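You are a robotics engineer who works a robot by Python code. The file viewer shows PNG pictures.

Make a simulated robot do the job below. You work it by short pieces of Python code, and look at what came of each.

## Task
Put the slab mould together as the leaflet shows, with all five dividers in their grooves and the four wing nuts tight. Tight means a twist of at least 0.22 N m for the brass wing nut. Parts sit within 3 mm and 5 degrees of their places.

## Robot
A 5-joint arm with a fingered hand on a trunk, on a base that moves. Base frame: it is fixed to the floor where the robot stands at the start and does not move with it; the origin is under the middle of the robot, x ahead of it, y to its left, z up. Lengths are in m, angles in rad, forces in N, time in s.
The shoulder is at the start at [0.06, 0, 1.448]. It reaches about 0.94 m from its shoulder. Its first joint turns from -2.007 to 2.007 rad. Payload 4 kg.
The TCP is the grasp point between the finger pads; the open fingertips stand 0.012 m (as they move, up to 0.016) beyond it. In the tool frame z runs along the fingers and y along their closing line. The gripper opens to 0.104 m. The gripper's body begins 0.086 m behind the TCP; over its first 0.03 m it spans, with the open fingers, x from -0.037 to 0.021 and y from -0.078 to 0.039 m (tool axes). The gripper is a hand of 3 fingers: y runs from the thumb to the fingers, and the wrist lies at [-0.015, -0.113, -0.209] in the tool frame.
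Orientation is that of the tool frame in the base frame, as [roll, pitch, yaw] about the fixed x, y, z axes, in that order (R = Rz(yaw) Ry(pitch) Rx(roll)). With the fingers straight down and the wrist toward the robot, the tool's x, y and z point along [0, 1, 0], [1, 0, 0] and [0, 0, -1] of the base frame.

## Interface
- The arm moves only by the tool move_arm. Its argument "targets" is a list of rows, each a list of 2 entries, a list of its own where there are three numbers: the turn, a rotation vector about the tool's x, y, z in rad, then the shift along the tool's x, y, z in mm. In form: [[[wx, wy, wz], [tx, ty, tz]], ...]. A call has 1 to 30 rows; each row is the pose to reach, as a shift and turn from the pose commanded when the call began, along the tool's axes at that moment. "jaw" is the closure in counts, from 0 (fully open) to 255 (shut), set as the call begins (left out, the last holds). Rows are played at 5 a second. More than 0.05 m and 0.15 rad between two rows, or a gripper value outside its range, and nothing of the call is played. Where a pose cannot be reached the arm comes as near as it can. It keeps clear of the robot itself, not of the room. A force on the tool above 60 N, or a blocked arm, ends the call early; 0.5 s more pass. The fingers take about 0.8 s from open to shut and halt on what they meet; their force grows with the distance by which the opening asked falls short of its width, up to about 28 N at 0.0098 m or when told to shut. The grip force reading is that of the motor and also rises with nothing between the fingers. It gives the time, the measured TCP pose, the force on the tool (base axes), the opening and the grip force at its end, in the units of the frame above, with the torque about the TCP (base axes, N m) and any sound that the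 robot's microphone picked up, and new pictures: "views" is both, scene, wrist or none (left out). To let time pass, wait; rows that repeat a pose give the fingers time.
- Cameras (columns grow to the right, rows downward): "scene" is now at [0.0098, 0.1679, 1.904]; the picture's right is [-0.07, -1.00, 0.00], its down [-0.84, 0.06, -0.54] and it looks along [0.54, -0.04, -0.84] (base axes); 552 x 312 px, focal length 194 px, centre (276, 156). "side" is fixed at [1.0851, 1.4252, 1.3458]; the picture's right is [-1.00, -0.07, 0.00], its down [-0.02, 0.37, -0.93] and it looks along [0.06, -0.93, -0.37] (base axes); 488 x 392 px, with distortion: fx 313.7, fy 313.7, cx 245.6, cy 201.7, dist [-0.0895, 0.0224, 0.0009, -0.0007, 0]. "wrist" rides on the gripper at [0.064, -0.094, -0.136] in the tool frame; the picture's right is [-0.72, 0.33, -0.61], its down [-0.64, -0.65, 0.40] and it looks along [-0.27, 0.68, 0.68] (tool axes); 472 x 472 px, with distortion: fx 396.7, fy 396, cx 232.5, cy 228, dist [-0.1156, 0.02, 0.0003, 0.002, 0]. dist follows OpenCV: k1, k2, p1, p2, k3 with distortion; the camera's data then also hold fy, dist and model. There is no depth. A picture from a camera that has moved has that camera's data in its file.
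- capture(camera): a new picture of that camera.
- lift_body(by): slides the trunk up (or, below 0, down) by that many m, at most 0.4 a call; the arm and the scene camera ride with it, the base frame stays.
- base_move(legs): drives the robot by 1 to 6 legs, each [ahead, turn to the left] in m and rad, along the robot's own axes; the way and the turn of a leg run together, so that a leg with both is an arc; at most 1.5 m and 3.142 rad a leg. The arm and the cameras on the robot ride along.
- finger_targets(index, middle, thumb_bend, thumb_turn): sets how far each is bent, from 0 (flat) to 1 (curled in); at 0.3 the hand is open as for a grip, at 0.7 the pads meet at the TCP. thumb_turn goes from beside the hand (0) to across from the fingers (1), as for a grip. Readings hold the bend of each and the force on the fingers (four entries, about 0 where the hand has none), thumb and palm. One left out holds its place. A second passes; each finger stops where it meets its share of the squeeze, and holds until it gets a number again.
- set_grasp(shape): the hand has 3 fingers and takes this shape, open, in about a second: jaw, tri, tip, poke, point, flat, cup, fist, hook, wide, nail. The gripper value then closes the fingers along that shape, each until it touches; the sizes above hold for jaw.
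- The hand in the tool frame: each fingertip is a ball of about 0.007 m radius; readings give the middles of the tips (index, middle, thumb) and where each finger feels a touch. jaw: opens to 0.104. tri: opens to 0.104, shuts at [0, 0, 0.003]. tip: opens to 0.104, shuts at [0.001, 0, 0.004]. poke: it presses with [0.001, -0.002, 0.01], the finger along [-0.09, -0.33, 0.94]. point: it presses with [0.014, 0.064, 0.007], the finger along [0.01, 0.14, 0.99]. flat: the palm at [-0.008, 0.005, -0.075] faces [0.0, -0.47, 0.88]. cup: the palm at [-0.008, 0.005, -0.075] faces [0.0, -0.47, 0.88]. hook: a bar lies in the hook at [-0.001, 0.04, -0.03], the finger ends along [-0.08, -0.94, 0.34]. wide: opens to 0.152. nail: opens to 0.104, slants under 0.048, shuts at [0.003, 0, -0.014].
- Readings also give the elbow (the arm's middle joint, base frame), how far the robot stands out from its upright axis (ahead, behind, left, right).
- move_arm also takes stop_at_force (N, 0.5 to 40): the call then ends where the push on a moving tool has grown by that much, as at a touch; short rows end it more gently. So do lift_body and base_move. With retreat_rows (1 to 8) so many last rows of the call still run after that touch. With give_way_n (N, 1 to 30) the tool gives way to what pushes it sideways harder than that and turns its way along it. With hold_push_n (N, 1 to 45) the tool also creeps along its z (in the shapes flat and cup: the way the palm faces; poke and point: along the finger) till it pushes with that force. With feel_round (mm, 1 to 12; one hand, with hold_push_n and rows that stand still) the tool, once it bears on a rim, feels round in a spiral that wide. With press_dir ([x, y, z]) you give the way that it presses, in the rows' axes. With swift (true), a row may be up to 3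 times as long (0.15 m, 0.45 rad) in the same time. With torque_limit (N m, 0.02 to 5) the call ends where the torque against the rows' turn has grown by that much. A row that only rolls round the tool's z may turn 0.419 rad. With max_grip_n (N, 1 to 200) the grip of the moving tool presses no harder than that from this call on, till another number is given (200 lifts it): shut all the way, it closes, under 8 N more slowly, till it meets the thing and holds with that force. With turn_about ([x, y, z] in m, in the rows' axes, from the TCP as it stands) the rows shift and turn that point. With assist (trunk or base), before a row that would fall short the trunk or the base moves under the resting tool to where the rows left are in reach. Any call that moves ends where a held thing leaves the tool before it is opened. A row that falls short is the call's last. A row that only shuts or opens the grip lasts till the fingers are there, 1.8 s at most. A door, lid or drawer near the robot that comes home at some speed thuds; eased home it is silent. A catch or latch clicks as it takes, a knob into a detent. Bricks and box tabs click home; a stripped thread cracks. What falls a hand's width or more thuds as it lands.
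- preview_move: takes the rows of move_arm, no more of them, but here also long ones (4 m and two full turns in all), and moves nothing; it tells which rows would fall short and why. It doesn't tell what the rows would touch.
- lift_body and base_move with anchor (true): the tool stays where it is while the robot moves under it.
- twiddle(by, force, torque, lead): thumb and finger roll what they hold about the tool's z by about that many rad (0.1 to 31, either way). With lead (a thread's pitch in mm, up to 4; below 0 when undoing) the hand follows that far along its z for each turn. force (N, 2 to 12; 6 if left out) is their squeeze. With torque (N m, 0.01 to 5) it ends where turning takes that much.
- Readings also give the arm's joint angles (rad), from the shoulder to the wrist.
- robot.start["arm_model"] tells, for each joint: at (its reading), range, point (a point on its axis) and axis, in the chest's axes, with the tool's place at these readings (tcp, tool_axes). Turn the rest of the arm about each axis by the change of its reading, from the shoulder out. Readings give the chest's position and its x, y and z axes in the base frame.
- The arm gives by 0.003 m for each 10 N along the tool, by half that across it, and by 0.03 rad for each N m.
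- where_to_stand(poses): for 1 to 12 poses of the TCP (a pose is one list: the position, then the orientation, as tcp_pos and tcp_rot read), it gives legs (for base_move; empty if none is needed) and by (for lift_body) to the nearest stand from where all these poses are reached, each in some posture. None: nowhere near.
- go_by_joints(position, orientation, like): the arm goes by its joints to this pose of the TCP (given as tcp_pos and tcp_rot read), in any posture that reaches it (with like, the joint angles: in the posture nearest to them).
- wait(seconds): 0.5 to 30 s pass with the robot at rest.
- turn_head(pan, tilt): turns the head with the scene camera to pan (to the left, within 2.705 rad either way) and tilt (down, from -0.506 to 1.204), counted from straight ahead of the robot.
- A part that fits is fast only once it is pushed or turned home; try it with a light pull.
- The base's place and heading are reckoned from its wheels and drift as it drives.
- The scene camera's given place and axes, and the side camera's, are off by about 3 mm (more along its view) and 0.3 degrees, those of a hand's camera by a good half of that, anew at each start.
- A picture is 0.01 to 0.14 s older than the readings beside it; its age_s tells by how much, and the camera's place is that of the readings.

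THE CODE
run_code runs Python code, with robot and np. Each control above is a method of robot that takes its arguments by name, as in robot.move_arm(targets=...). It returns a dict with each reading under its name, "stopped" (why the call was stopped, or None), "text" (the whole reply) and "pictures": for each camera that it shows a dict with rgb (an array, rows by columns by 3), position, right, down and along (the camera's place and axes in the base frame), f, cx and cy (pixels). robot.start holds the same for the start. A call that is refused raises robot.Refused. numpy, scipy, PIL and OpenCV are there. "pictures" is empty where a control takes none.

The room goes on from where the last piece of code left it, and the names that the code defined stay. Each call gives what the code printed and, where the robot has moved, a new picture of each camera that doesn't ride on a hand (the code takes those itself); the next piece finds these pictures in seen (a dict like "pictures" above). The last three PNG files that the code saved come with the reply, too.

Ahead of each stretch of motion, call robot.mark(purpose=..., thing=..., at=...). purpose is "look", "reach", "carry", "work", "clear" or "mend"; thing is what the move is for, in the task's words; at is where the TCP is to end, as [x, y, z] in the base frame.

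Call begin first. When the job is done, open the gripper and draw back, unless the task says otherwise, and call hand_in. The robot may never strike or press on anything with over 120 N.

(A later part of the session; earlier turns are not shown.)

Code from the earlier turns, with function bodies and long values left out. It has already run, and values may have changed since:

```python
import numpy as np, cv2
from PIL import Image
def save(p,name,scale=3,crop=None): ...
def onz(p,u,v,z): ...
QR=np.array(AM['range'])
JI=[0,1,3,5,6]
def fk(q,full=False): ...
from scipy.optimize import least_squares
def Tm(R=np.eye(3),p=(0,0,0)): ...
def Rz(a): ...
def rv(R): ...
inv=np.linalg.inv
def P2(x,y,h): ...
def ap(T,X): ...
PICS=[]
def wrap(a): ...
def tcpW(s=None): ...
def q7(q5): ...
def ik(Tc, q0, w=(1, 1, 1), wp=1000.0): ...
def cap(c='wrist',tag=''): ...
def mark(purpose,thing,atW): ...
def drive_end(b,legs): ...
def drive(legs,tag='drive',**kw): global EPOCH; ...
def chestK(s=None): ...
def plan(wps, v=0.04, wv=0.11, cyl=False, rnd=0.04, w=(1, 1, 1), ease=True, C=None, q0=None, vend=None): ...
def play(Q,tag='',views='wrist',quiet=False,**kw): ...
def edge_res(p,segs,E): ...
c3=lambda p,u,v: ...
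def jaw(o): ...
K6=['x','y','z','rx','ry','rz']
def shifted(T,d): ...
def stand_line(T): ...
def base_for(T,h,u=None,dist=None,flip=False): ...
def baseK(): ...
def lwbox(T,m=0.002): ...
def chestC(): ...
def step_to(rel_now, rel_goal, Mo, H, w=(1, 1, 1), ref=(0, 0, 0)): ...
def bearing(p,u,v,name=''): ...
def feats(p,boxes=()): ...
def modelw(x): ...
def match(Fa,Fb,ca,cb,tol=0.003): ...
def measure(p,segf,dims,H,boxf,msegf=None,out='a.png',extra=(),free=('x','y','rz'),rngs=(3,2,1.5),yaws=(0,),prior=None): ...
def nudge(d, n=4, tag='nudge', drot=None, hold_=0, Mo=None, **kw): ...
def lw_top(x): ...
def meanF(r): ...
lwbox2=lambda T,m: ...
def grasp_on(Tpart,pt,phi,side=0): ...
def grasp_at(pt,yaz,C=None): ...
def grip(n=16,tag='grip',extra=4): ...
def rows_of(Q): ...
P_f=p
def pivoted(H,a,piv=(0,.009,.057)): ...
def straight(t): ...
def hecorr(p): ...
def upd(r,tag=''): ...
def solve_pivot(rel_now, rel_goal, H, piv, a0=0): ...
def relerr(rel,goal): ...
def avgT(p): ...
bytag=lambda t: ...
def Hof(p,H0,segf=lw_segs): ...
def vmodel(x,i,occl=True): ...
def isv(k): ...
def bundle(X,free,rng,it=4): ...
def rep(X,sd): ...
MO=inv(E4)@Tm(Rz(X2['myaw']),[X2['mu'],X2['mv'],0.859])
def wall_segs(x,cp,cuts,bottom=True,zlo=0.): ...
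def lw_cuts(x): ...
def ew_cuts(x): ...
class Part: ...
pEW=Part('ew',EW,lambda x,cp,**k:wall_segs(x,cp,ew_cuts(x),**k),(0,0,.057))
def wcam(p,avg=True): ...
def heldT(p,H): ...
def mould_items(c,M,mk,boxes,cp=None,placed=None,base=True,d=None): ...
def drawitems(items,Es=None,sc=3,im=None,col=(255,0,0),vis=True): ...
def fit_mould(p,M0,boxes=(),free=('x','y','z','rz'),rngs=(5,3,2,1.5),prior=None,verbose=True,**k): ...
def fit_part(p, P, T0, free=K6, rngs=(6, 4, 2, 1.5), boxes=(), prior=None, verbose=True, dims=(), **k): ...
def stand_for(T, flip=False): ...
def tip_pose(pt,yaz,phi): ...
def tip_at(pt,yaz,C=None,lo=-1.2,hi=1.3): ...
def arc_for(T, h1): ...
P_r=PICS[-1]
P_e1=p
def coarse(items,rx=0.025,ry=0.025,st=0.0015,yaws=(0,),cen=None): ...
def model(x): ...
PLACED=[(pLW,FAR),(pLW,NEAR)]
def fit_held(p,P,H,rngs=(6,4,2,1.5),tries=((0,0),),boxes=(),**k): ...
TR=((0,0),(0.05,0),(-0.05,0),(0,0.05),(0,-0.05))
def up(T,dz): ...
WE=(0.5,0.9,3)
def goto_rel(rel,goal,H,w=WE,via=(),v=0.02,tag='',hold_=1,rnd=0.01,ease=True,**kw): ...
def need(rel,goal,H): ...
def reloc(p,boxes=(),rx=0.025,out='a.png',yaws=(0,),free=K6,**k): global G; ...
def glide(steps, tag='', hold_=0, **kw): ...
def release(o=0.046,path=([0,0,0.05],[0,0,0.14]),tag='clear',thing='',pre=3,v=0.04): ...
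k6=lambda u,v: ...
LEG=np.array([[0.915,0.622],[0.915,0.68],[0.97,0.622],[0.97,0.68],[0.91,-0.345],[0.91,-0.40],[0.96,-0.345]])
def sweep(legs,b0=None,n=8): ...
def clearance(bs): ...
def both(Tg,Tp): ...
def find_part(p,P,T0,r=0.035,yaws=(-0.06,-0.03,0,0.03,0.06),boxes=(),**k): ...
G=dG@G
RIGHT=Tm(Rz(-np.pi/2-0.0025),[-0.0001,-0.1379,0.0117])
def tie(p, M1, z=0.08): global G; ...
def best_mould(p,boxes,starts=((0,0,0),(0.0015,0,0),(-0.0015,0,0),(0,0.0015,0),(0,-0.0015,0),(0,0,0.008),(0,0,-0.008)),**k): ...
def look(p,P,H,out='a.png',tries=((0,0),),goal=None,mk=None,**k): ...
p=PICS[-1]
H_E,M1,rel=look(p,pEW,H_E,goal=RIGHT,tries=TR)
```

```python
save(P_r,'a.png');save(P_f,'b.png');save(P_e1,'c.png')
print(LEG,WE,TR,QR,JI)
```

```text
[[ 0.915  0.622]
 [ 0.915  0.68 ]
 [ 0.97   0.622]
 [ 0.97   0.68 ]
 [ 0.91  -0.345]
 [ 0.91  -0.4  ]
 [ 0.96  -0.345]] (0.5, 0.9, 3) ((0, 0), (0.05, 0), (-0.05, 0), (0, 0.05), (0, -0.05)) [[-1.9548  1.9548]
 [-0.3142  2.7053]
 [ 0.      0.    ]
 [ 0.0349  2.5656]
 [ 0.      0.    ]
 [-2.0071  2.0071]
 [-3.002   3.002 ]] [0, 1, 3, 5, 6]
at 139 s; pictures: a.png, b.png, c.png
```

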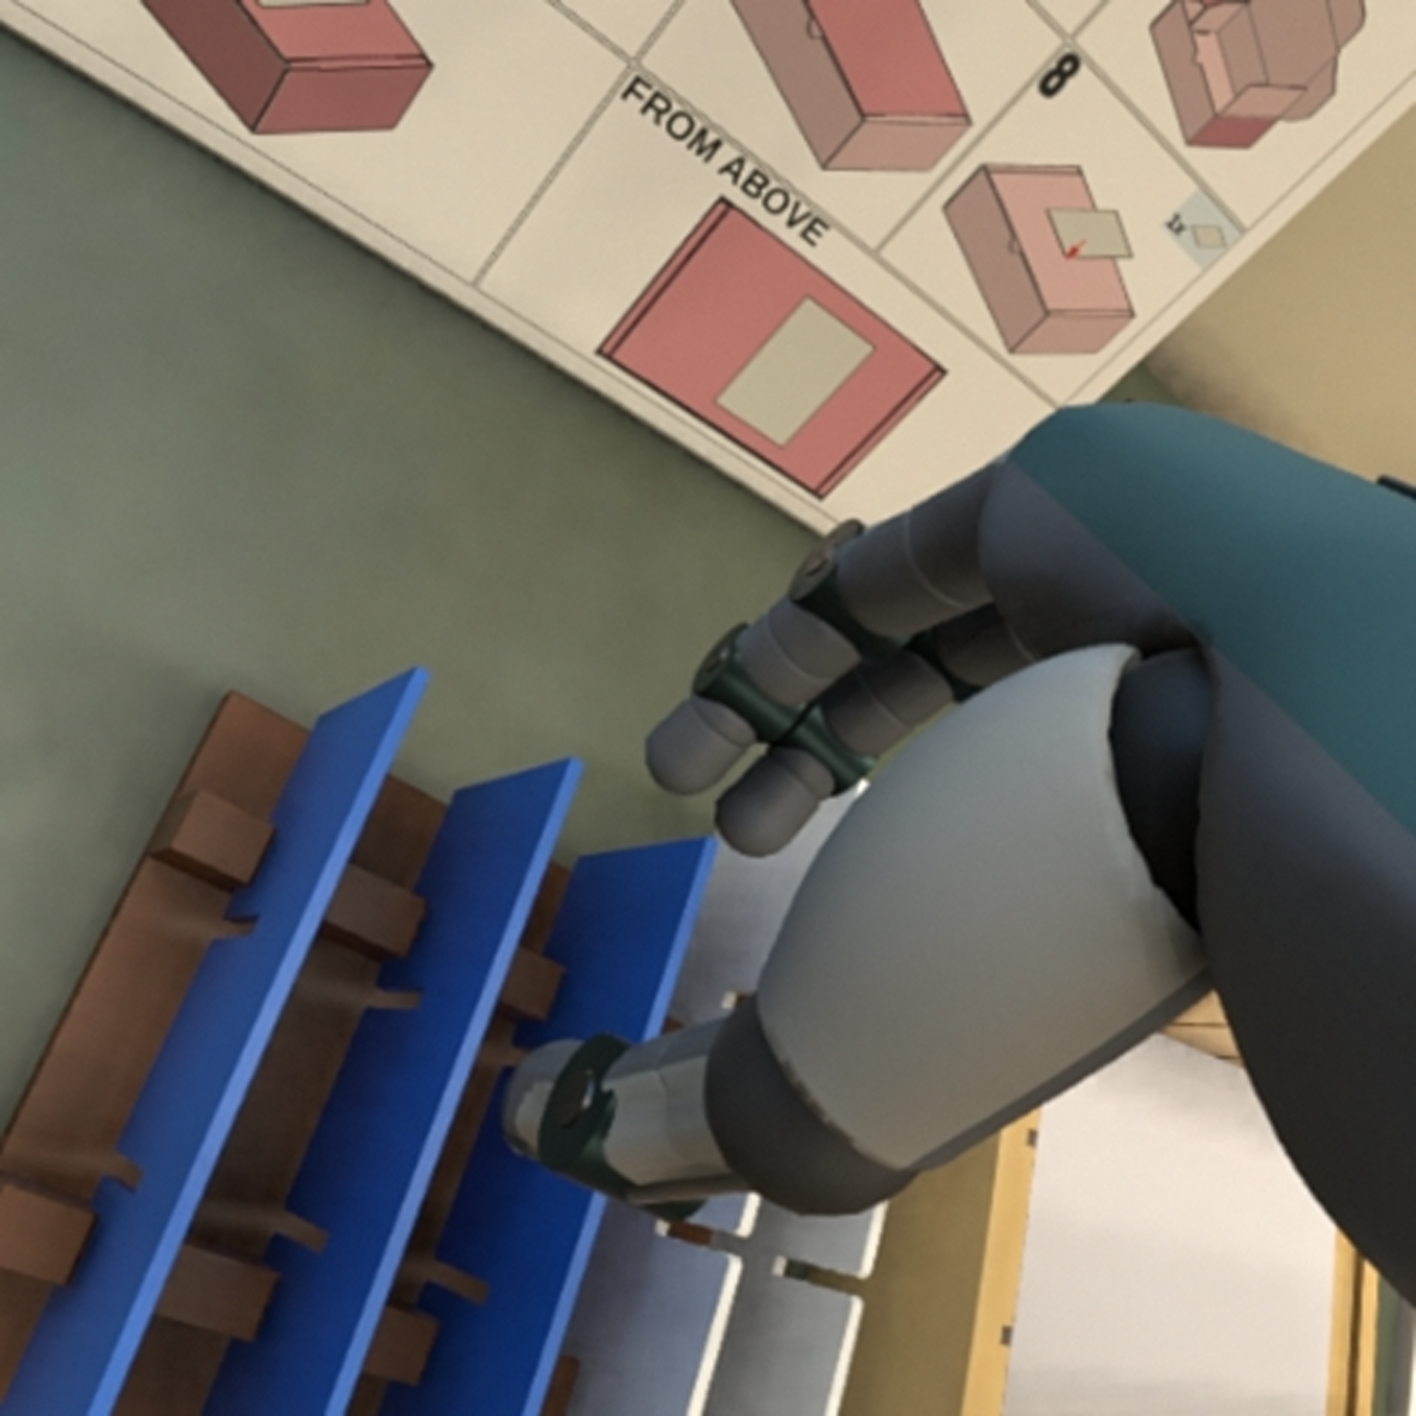

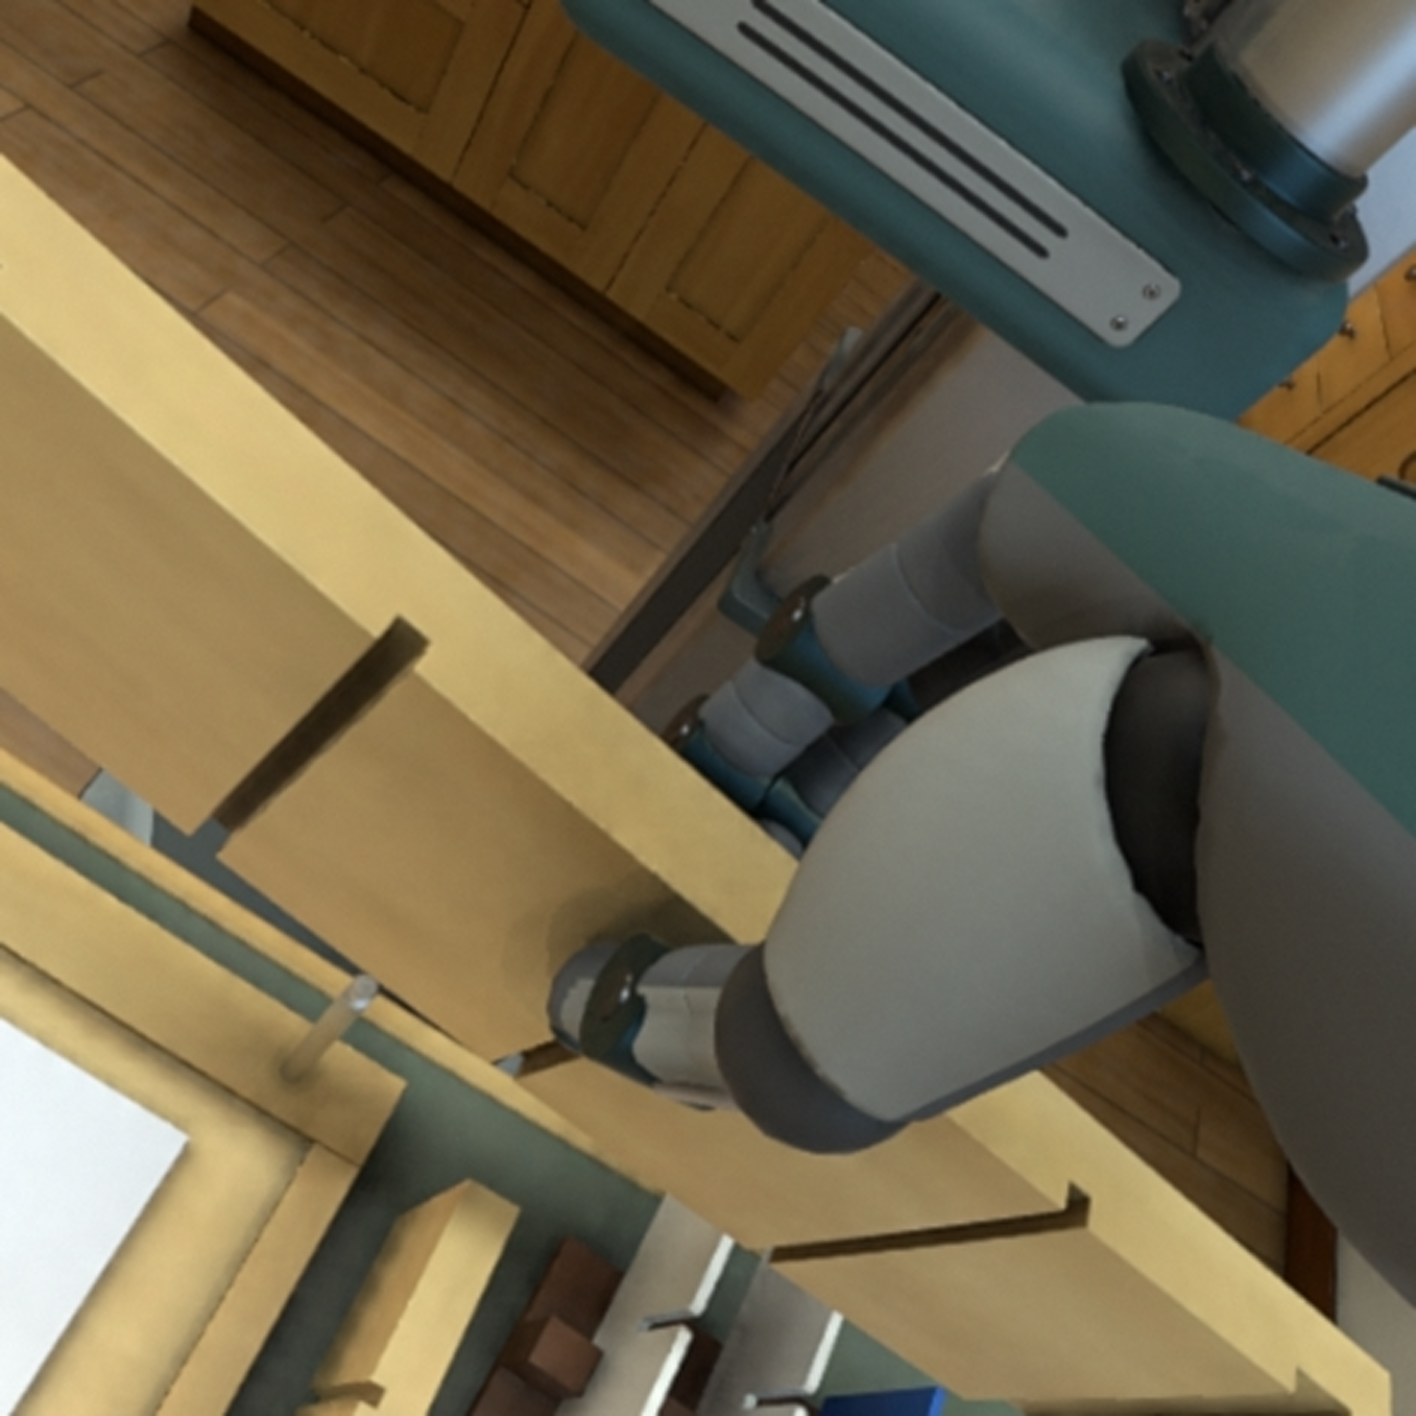

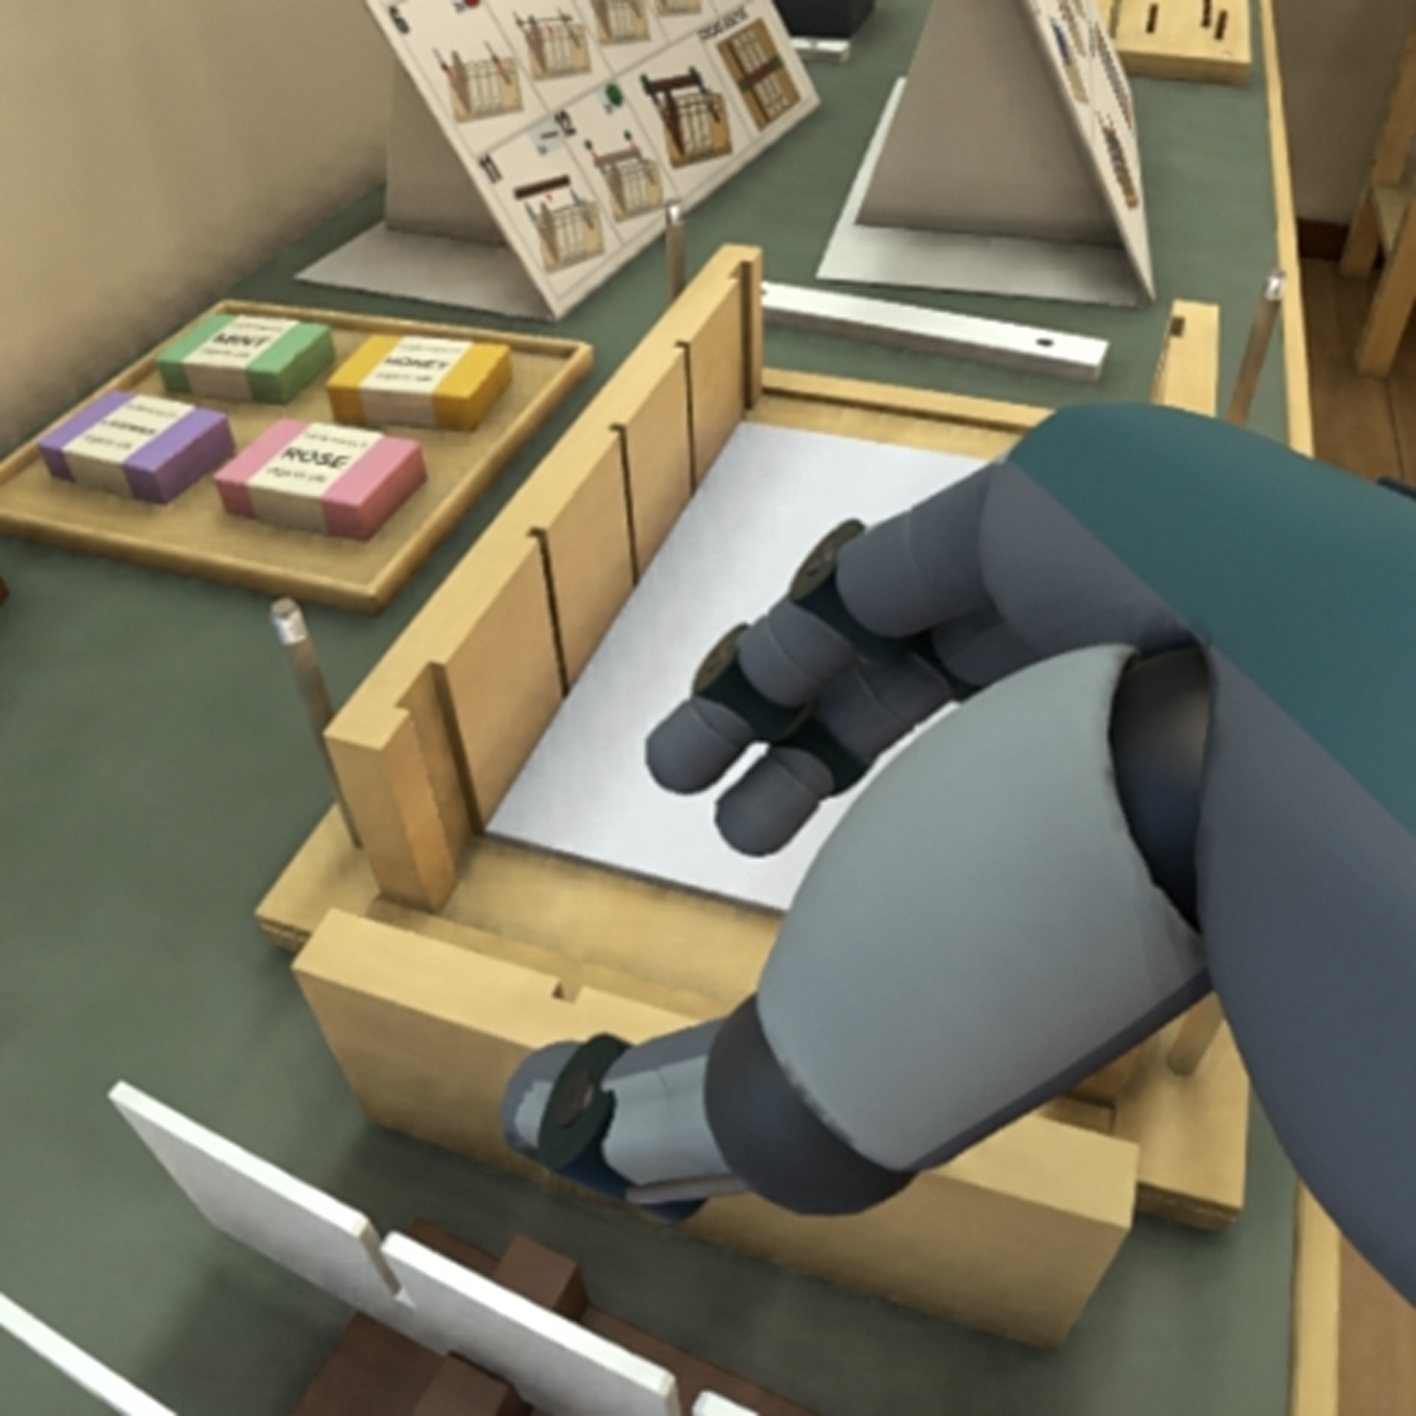

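```python
def div_segs(x,cp,cs,top,bottom=True,zlo=0.0):
    a,b,h=x['L']/2,x['t']/2,x['h'];w_=x['sw']/2;ch=x['ch'];sd=x['sd'];S=[]
    # outline in (y,z), anticlockwise seen from +x
    if top:
        O=[(-a,0),(a,0),(a,h)]
        for c in cs[::-1]: O+=[(c+w_+ch,h),(c+w_,h-ch),(c+w_,h-sd),(c-w_,h-sd),(c-w_,h-ch),(c-w_-ch,h)]
        O+=[(-a,h)]
    else:
        O=[(-a,0)]
        for c in cs: O+=[(c-w_-ch,0),(c-w_,ch),(c-w_,sd),(c+w_,sd),(c+w_,ch),(c+w_+ch,0)]
        O+=[(a,0),(a,h),(-a,h)]
    n=len(O);sx=1 if cp[0]>0 else -1
    for i in range(n):
        A,B=np.array(O[i]),np.array(O[(i+1)%n])
        if np.linalg.norm(B-A)<0.003 and not (abs(A[1]-B[1])<1e-9): 
            if abs(A[0]-B[0])>1e-9: continue
        if max(A[1],B[1])<1e-9 and not bottom: continue
        nrm=np.array([B[1]-A[1],-(B[0]-A[0])]);vis=nrm@(cp[1:]-(A+B)/2)>0
        inslot=abs(A[0])<a-1e-6 and abs(B[0])<a-1e-6 and abs(A[0]-B[0])<0.008
        if max(A[1],B[1])>zlo: A=np.array([A[0],max(A[1],zlo)]);B=np.array([B[0],max(B[1],zlo)])
        S.append(([sx*b,A[0],A[1]],[sx*b,B[0],B[1]]))
        if vis and not inslot: S.append(([-sx*b,A[0],A[1]],[-sx*b,B[0],B[1]]))
    for s in(-1,1): S.append(([-b,s*a,h],[b,s*a,h]))
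    return S
WD=dict(L=0.266,t=0.004,h=0.068,sw=0.0053,ch=0.002,sd=0.034,gp=0.065)
BD=dict(L=0.186,t=0.004,h=0.068,sw=0.0053,ch=0.002,sd=0.034,gp=0.0301)
pWD=Part('white',WD,lambda x,cp,**k:div_segs(x,cp,[-x['gp'],0,x['gp']],True,**k),[0,0.0,0.056])
pBD=Part('blue',BD,lambda x,cp,**k:div_segs(x,cp,[-x['gp'],x['gp']],False,**k),[0,0.0,0.056])
for nm,pp,pts in (('P_r',P_r,[(422,672),(575,762),(708,842)]),('P_e1',P_e1,[(118,1087),(365,1215),(392,1238),(668,1378)])):
    for z in (0.93,0.935,0.94): print(nm,z,[onz(*c3(pp,u,v),z)[:2] for u,v in pts])
print([onz(*c3(P_r,u,v),0.868) for u,v in [(320,718),(455,792),(578,858),(232,692)]])
```

```text
P_r 0.93 [array([1.1351, 0.5721]), array([1.1295, 0.5262]), array([1.1233, 0.4807])]
P_r 0.935 [array([1.1332, 0.5738]), array([1.1277, 0.5288]), array([1.1217, 0.4842])]
P_r 0.94 [array([1.1313, 0.5756]), array([1.1259, 0.5314]), array([1.12  , 0.4877])]
P_e1 0.93 [array([1.1575, 0.3878]), array([1.0908, 0.3943]), array([1.0835, 0.3966]), array([1.0238, 0.4036])]
P_e1 0.935 [array([1.1539, 0.3894]), array([1.0886, 0.3957]), array([1.0814, 0.398 ]), array([1.023 , 0.4049])]
P_e1 0.94 [array([1.1502, 0.391 ]), array([1.0864, 0.3972]), array([1.0794, 0.3994]), array([1.0223, 0.4061])]
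[array([1.1338, 0.575 , 0.868 ]), array([1.1283, 0.5298, 0.868 ]), array([1.1229, 0.4842, 0.868 ]), array([1.1312, 0.6001, 0.868 ])]
at 139 s; pictures: none, as the robot has not moved
```

```python
def divT(end,L,yaw,z=0.867):
    d=np.array([np.cos(yaw),np.sin(yaw)]);return Tm(Rz(yaw-np.pi/2),np.r_[np.array(end)-d*L/2,z])
im=None;TB=[]
for e in [(1.1335,0.5738),(1.128,0.5288),(1.122,0.4842)]:
    T0=divT(e,0.186,-0.12);bx=[pBD.box(T) for T in TB]
    T1,it,Es=find_part(P_r,pBD,T0,r=0.006,boxes=bx)
    T1,it,Es,x,sc=fit_part(P_r,pBD,T1,free=('x','y','rz','rx','ry'),dims=('t','h','sd','sw'),prior={'rx':(0,.002),'ry':(0,.03)},boxes=bx)
    TB.append(T1);im=drawitems(it,Es,im=im)
Image.fromarray(im).save('a.png')
T0=divT((1.154,0.3894),0.266,-0.12)
T1,it,Es=find_part(P_e1,pWD,T0,r=0.006)
T1,it,Es,x,sc=fit_part(P_e1,pWD,T1,free=('x','y','z','rz','ry'),dims=('t','L','sd','sw','ch'),prior={'ry':(0,.03),'z':(0,0.002)})
print(T1);Image.fromarray(drawitems(it,Es)).save('b.png')
```

```text
n [183] median |res| 0.05 px x=0.0008(0.0002) y=0.0006(0.0004) z=-0.0014(0.0008) rz=0.0017(0.0005)
found [1.0417 0.5841 0.8656] -1.689140503228288 score 179 183
n [161] median |res| 0.04 px x=0.0001(0.0004) y=0.0002(0.0006) rz=-0.0000(0.0008) rx=0.0000(0.0020) ry=0.0009(0.0071) t=0.0040(0.0001) h=0.0676(0.0017) sd=-0.0709(0.0000) sw=0.0642(0.3299)
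n [154] median |res| 0.10 px x=0.0018(0.0003) y=0.0004(0.0002) z=-0.0028(0.0007) rz=0.0014(0.0008)
found [1.0339 0.5381 0.8642] -1.6894355120553424 score 149 154
n [166] median |res| 0.04 px x=-0.0027(0.0003) y=0.0002(0.0001) rz=0.0001(0.0011) rx=0.0002(0.0020) ry=-0.0489(0.0057) t=0.0039(0.0001) h=0.0755(0.0010) sd=0.0399(0.0010) sw=0.0049(0.0003)
n [84] median |res| 0.10 px x=0.0016(0.0005) y=0.0019(0.0004) z=-0.0033(0.0008) rz=0.0015(0.0011)
found [1.0314 0.4915 0.8637] -1.6893352302070088 score 81 84
n [95] median |res| 0.05 px x=-0.0008(0.0005) y=-0.0005(0.0002) rz=0.0006(0.0016) rx=0.0007(0.0019) ry=-0.0183(0.0095) t=0.0041(0.0001) h=0.0696(0.0010) sd=0.0455(5.4731) sw=-0.0000(0.0002)
n [138] median |res| 0.16 px x=-0.0005(0.0002) y=-0.0005(0.0008) z=-0.0013(0.0010) rz=-0.0009(0.0007)
found [1.0235 0.4059 0.8657] -1.6917001602409978 score 120 138
n [150] median |res| 0.07 px x=0.0001(0.0004) y=-0.0019(0.0009) z=-0.0004(0.0019) rz=0.0004(0.0007) ry=-0.0038(0.0018) t=0.0041(0.0001) L=0.2705(0.0014) sd=0.0355(0.0017) sw=0.0050(0.0006) ch=-0.0005(0.7250)
[[-0.1202  0.9927  0.0005  1.0216]
 [-0.9927 -0.1202  0.0038  0.4058]
 [ 0.0038 -0.      1.      0.8653]
 [ 0.      0.      0.      1.    ]]
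at 139 s; pictures: a.png, b.png
```

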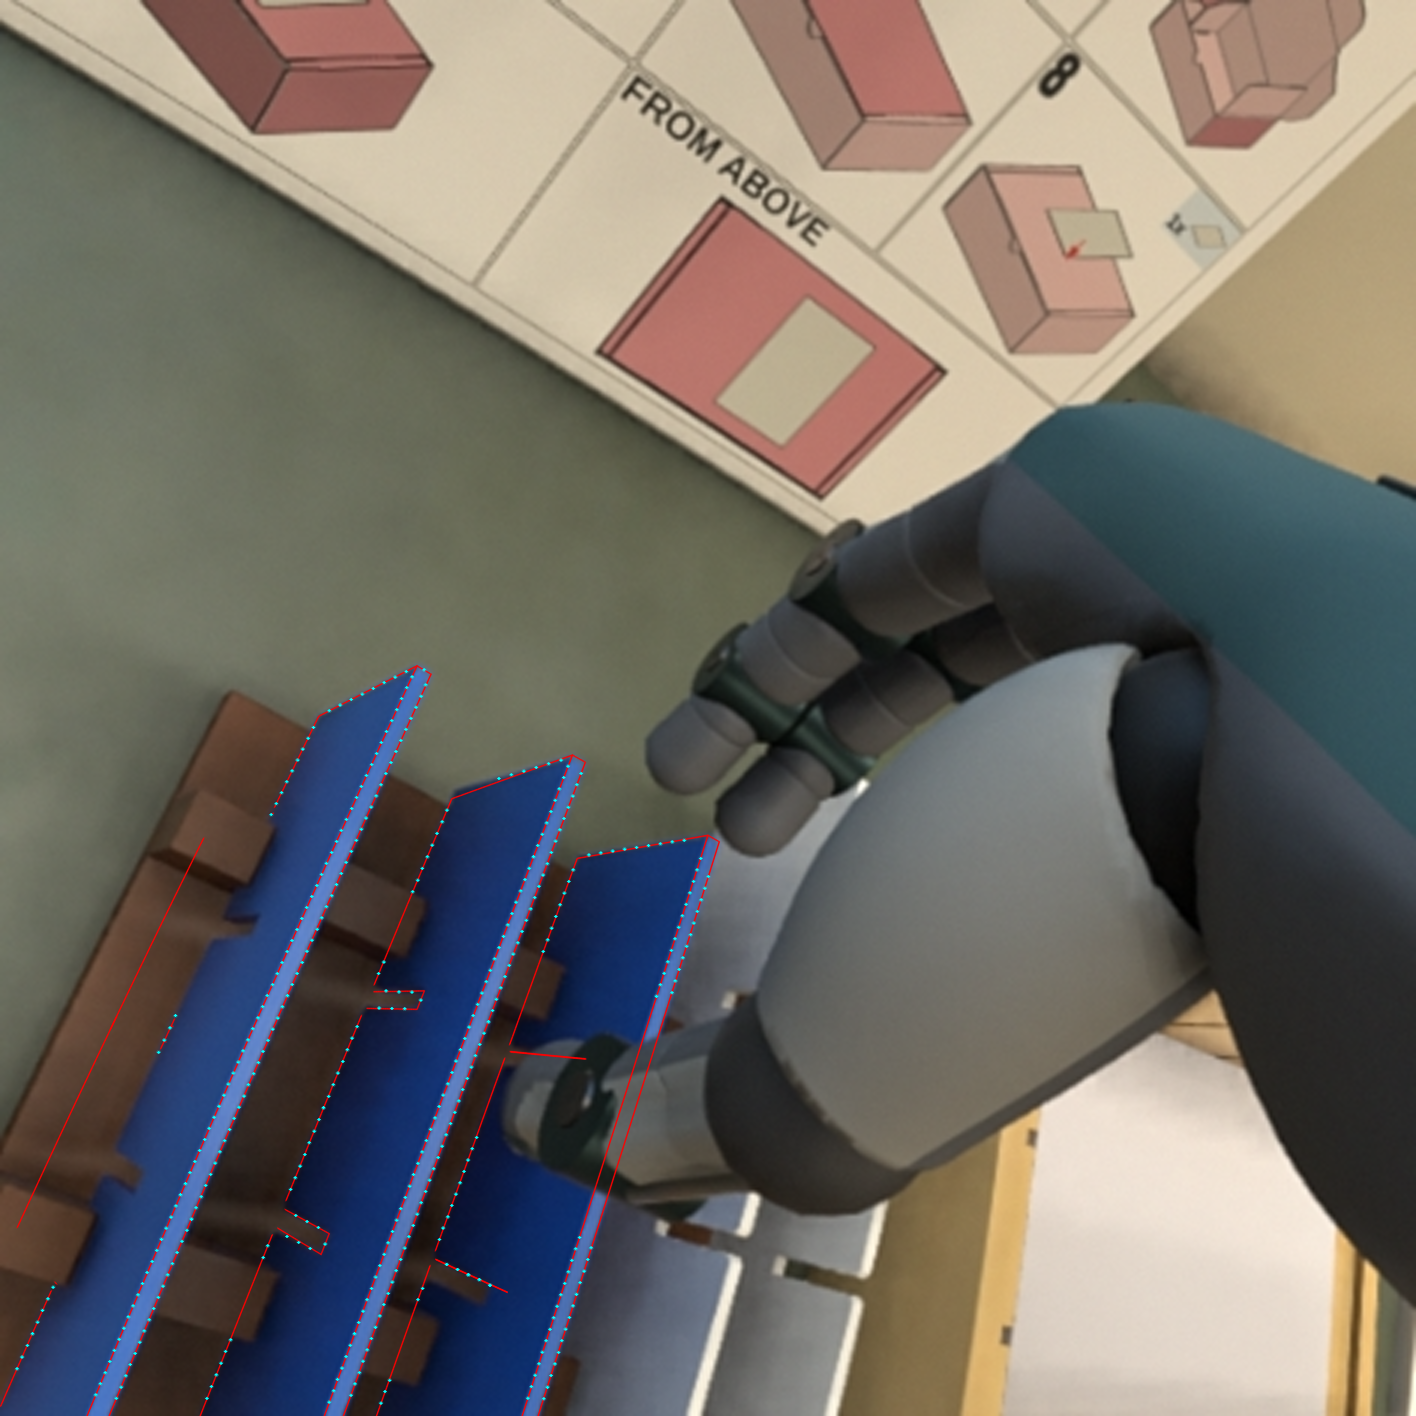

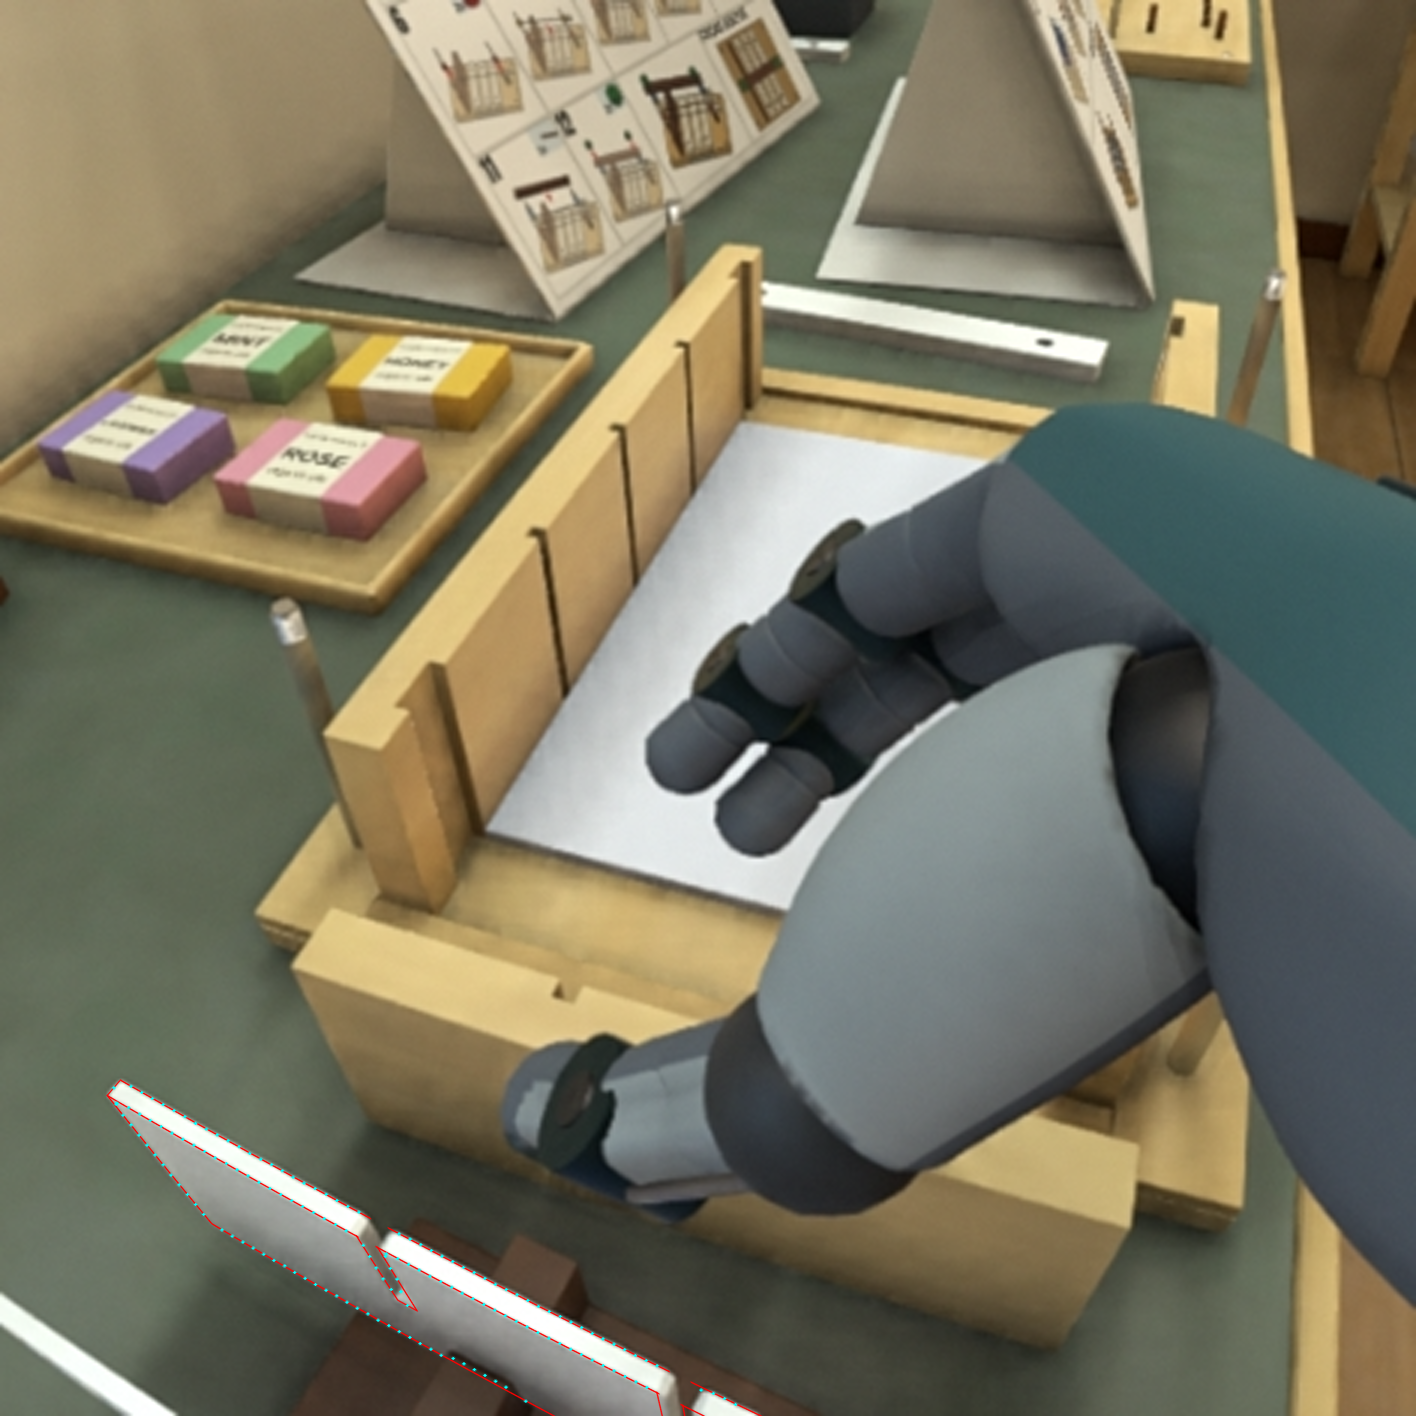

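```python
PLACED.append((pEW,RIGHT))
WD.update(L=0.2665,sd=0.035,sw=0.005);BD.update(sd=0.035,sw=0.005)
pWD.piv=np.array([0,-0.0115,0.056])
TW1=Tm(Rz(-0.12-np.pi/2),[1.0225,0.406,0.865]);TW2=shifted(TW1,-0.045*TW1[:3,0])
WFAR=Tm(Rz(0),[0.0301,0.0,0.015]);WNEAR=Tm(Rz(0),[-0.0301,0.0,0.015])
def grasp_of(T,P,phi): return tip_pose(ap(T,P.piv),np.arctan2(T[1,0],T[0,0]),phi)
PHI=np.radians(45)
for Tp,Tq in ((TW2,WFAR),(TW1,WNEAR)):
    Tg=grasp_of(Tp,pWD,PHI);Tpl=grasp_of(MO@Tq,pWD,PHI)
    for T,h,u in ((Tg,-2.04,0.60),(Tpl,-1.1,0.55)):
        b,dist,az=base_for(T,h,u=u);C=P2(*b);C[2,3]=chestK()[2,3]
        q=ik(inv(C)@T,q7([-(az-h),1,1.8,-0.6,0.9]));print(b,dist,np.degrees(az),q[0][JI],q[1],q[2])
Tg=grasp_of(TW2,pWD,PHI);bg,dist,az=base_for(Tg,-2.04,u=0.60)
b0=baseK()
def two_legs(b0,tgt,s1):
    f=lambda x:[[s1,x[0]],[x[1],wrap(tgt[2]-b0[2])-x[0]]]
    L=np.linalg.norm(tgt[:2]-b0[:2]);best=None
    for s in(-1,1):
        r=least_squares(lambda x:drive_end(b0,f(x))[:2]-tgt[:2],[wrap(tgt[2]-b0[2])/2,s*L]);c=r.cost*1e4+abs(r.x[0])+abs(f(r.x)[1][1])
        if best is None or c<best[0]: best=(c,f(r.x))
    return best[1]
legs=two_legs(b0,bg,-0.06);print(legs,clearance(sweep(legs)),sweep(legs,n=3))
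```

```text
[ 0.6     1.0424 -2.04  ] 0.5024536117463538 -53.69737467383555 [-1.103   1.2513  1.5027 -0.5831  1.0291] 1.5579507616637675e-10 [ 0.0001  0.0001 -0.    ]
[ 0.55   -0.3328 -1.1   ] 0.5173955228311167 41.967357386852534 [-1.8327  1.25    1.4555 -0.5346  1.0291] 1.5054149651103995e-10 [ 0.0001  0.0001 -0.    ]
[ 0.6     0.9904 -2.04  ] 0.49335463638797145 -53.69737467383555 [-1.103   1.2386  1.5412 -0.6089  1.0291] 1.5915108789389684e-10 [ 0.0001  0.0001 -0.    ]
[ 0.55   -0.2774 -1.1   ] 0.4364480300078408 41.967357386852534 [-1.8327  1.1497  1.7787 -0.7575  1.0291] 1.8325498070844614e-10 [ 0.0001  0.0001 -0.    ]
[[-0.06, np.float64(-1.1209609125497388)], [np.float64(-0.5476466070541147), np.float64(-0.7863199390297209)]] 0.030997054576746157 [[ 0.5844  0.4802 -0.5064]
 [ 0.5691  0.4929 -0.88  ]
 [ 0.5595  0.5103 -1.2537]
 [ 0.5258  0.6892 -1.5158]
 [ 0.5396  0.8707 -1.7779]
 [ 0.6     1.0424 -2.04  ]]
at 139 s; pictures: none, as the robot has not moved
```

```python
def Cat(b,z=None):
    C=P2(*b);C[2,3]=chestK()[2,3] if z is None else z;return C
def q_at(T,C,q0=None):
    Tc=inv(C)@T;g=q7([np.clip(-np.arctan2(Tc[1,3],Tc[0,3]-.06),-1.9,1.9),1,1.8,-0.6,0.9]) if q0 is None else q0
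    q,e,er=ik(Tc,g);assert e<5e-4,(e,q);return q
def back(T,dr,dz):
    # T drawn back along the arm's plane and raised
    d=stand_line(T)[1];return shifted(T,[-dr*d[0],-dr*d[1],dz])
legs=two_legs(b0,bg,-0.10);print(legs,clearance(sweep(legs)))
qh=q_at(back(Tg,0.07,0.14),Cat(bg));print(qh[JI])
T=tcpW();Q=plan([shifted(T,[0,0,0.05]),back(T,0.03,0.15),qh],v=0.047,rnd=0.05,cyl=True)
C=chestK();print(len(Q));print(np.array([(C@fk(q))[:3,3] for q in Q[::4]]))
print(np.array([(Cat(b)@fk(qh))[:3,3] for b in sweep(legs,n=4)]))
```

```text
Traceback (most recent call last):
  File "code68", line 5, in sweep
    b=baseK() if b0 is None else b0;out=[]
      ~~~~~^^
  File "code20", line 17, in baseK
    C=chestK();return np.array([C[0,3],C[1,3],np.arctan2(C[1,0],C[0,0])])
  File "code8", line 6, in chestK
    s=s or ST; T=tcpW(s); C=T@inv(fk(np.array(s['joint angles'])));h=np.arctan2(C[1,0]-C[0,1],C[0,0]+C[1,1])
                                  ~~^^^^^^^^^^^^^^^^^^^^^^^^^^^^^
  File "code4", line 15, in fk
    R=Rot.from_rotvec(AX[i]/np.linalg.norm(AX[i])*(q[i]-q_at[i])).as_matrix()
                                                        ~~~~^^^
TypeError: 'function' object is not subscriptable
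at 139 s; pictures: none, as the robot has not moved
```

```python
am=robot.start['arm_model']
qfor=q_at;q_at=np.array(am['at'])
print(baseK(),b0)
legs=two_legs(b0,bg,-0.10);print(legs,clearance(sweep(legs)))
qh=qfor(back(Tg,0.07,0.14),Cat(bg));print(qh[JI])
T=tcpW();Q=plan([shifted(T,[0,0,0.05]),back(T,0.03,0.15),qh],v=0.047,rnd=0.05,cyl=True)
C=chestK();print(len(Q));print(np.array([(C@fk(q))[:3,3] for q in Q[::4]]))
print(np.array([(Cat(b)@fk(qh))[:3,3] for b in sweep(legs,n=4)]))
```

```text
[ 0.6032  0.474  -0.1327] [ 0.6032  0.474  -0.1327]
[[-0.1, np.float64(-1.2275596021155273)], [np.float64(-0.5189292527685426), np.float64(-0.6797212494639324)]] 0.04833458111026854
[-1.103   0.7883  1.9756 -0.593   1.0291]
33
[[ 1.0437 -0.0107  0.9296]
 [ 1.0358  0.0005  1.0253]
 [ 1.1164  0.0963  1.0778]
 [ 1.2123  0.2454  1.0752]
 [ 1.26    0.4183  1.0726]
 [ 1.254   0.5996  1.07  ]
 [ 1.1936  0.773   1.0675]
 [ 1.0831  0.9221  1.0649]
 [ 0.9839  1.0022  1.0631]]
[[1.1018 0.8695 1.0631]
 [1.1741 0.7075 1.0631]
 [1.1941 0.5311 1.0631]
 [1.1599 0.357  1.0631]
 [1.1041 0.3824 1.0631]
 [1.0534 0.4168 1.0631]
 [1.0092 0.4593 1.0631]
 [0.9729 0.5087 1.0631]]
at 139 s; pictures: none, as the robot has not moved
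```

```python
mark('clear','second end wall',(C@fk(qh))[:3,3])
r=play([Q[0]]*3+Q[:10],'clear ew2',jaw=jaw(0.040),quiet=True)
P_ew2=PICS[-1]
mark('reach','first white divider',Tg[:3,3])
r=play(Q[9:],'to rack',jaw=jaw(0.026))
r=drive(legs,'to rack stand')
p=cap('wrist','rack hover')
save(P_ew2,'a.png',2);save(p,'b.png',3)
```

```text
>> ["joints allow a turn about the tool's z of: [0.0, 0.0]"]
t 148.8 stop None | tcpW [0.9788 1.0022 1.0624] y [0.9753 0.221  0.0018] z [-0.1548  0.6889 -0.7081] | F [-0.2154  0.0599 -0.2   ] M [-0.0158 -0.0235  0.    ] open 0.0242 grip 0.1 | q [-1.107  0.791  1.976 -0.595  1.026] base [ 0.5974  0.4701 -0.1285] chest z 1.3036
   >> ["joints allow a turn about the tool's z of: [0.0, 0.0]"]
t 155.4 stop None | tcpW [0.9707 0.5017 1.0614] y [-0.1198 -0.9928  0.0026] z [ 0.698  -0.086  -0.7109] | F [-0.1555  0.2753  0.    ] M [ 0.0077 -0.0393  0.01  ] open 0.0242 grip 0.1 | q [-1.107  0.791  1.976 -0.595  1.025] base [ 0.6003  1.0386 -2.0495] chest z 1.3038
at 155 s; pictures: scene, side, a.png, b.png
```

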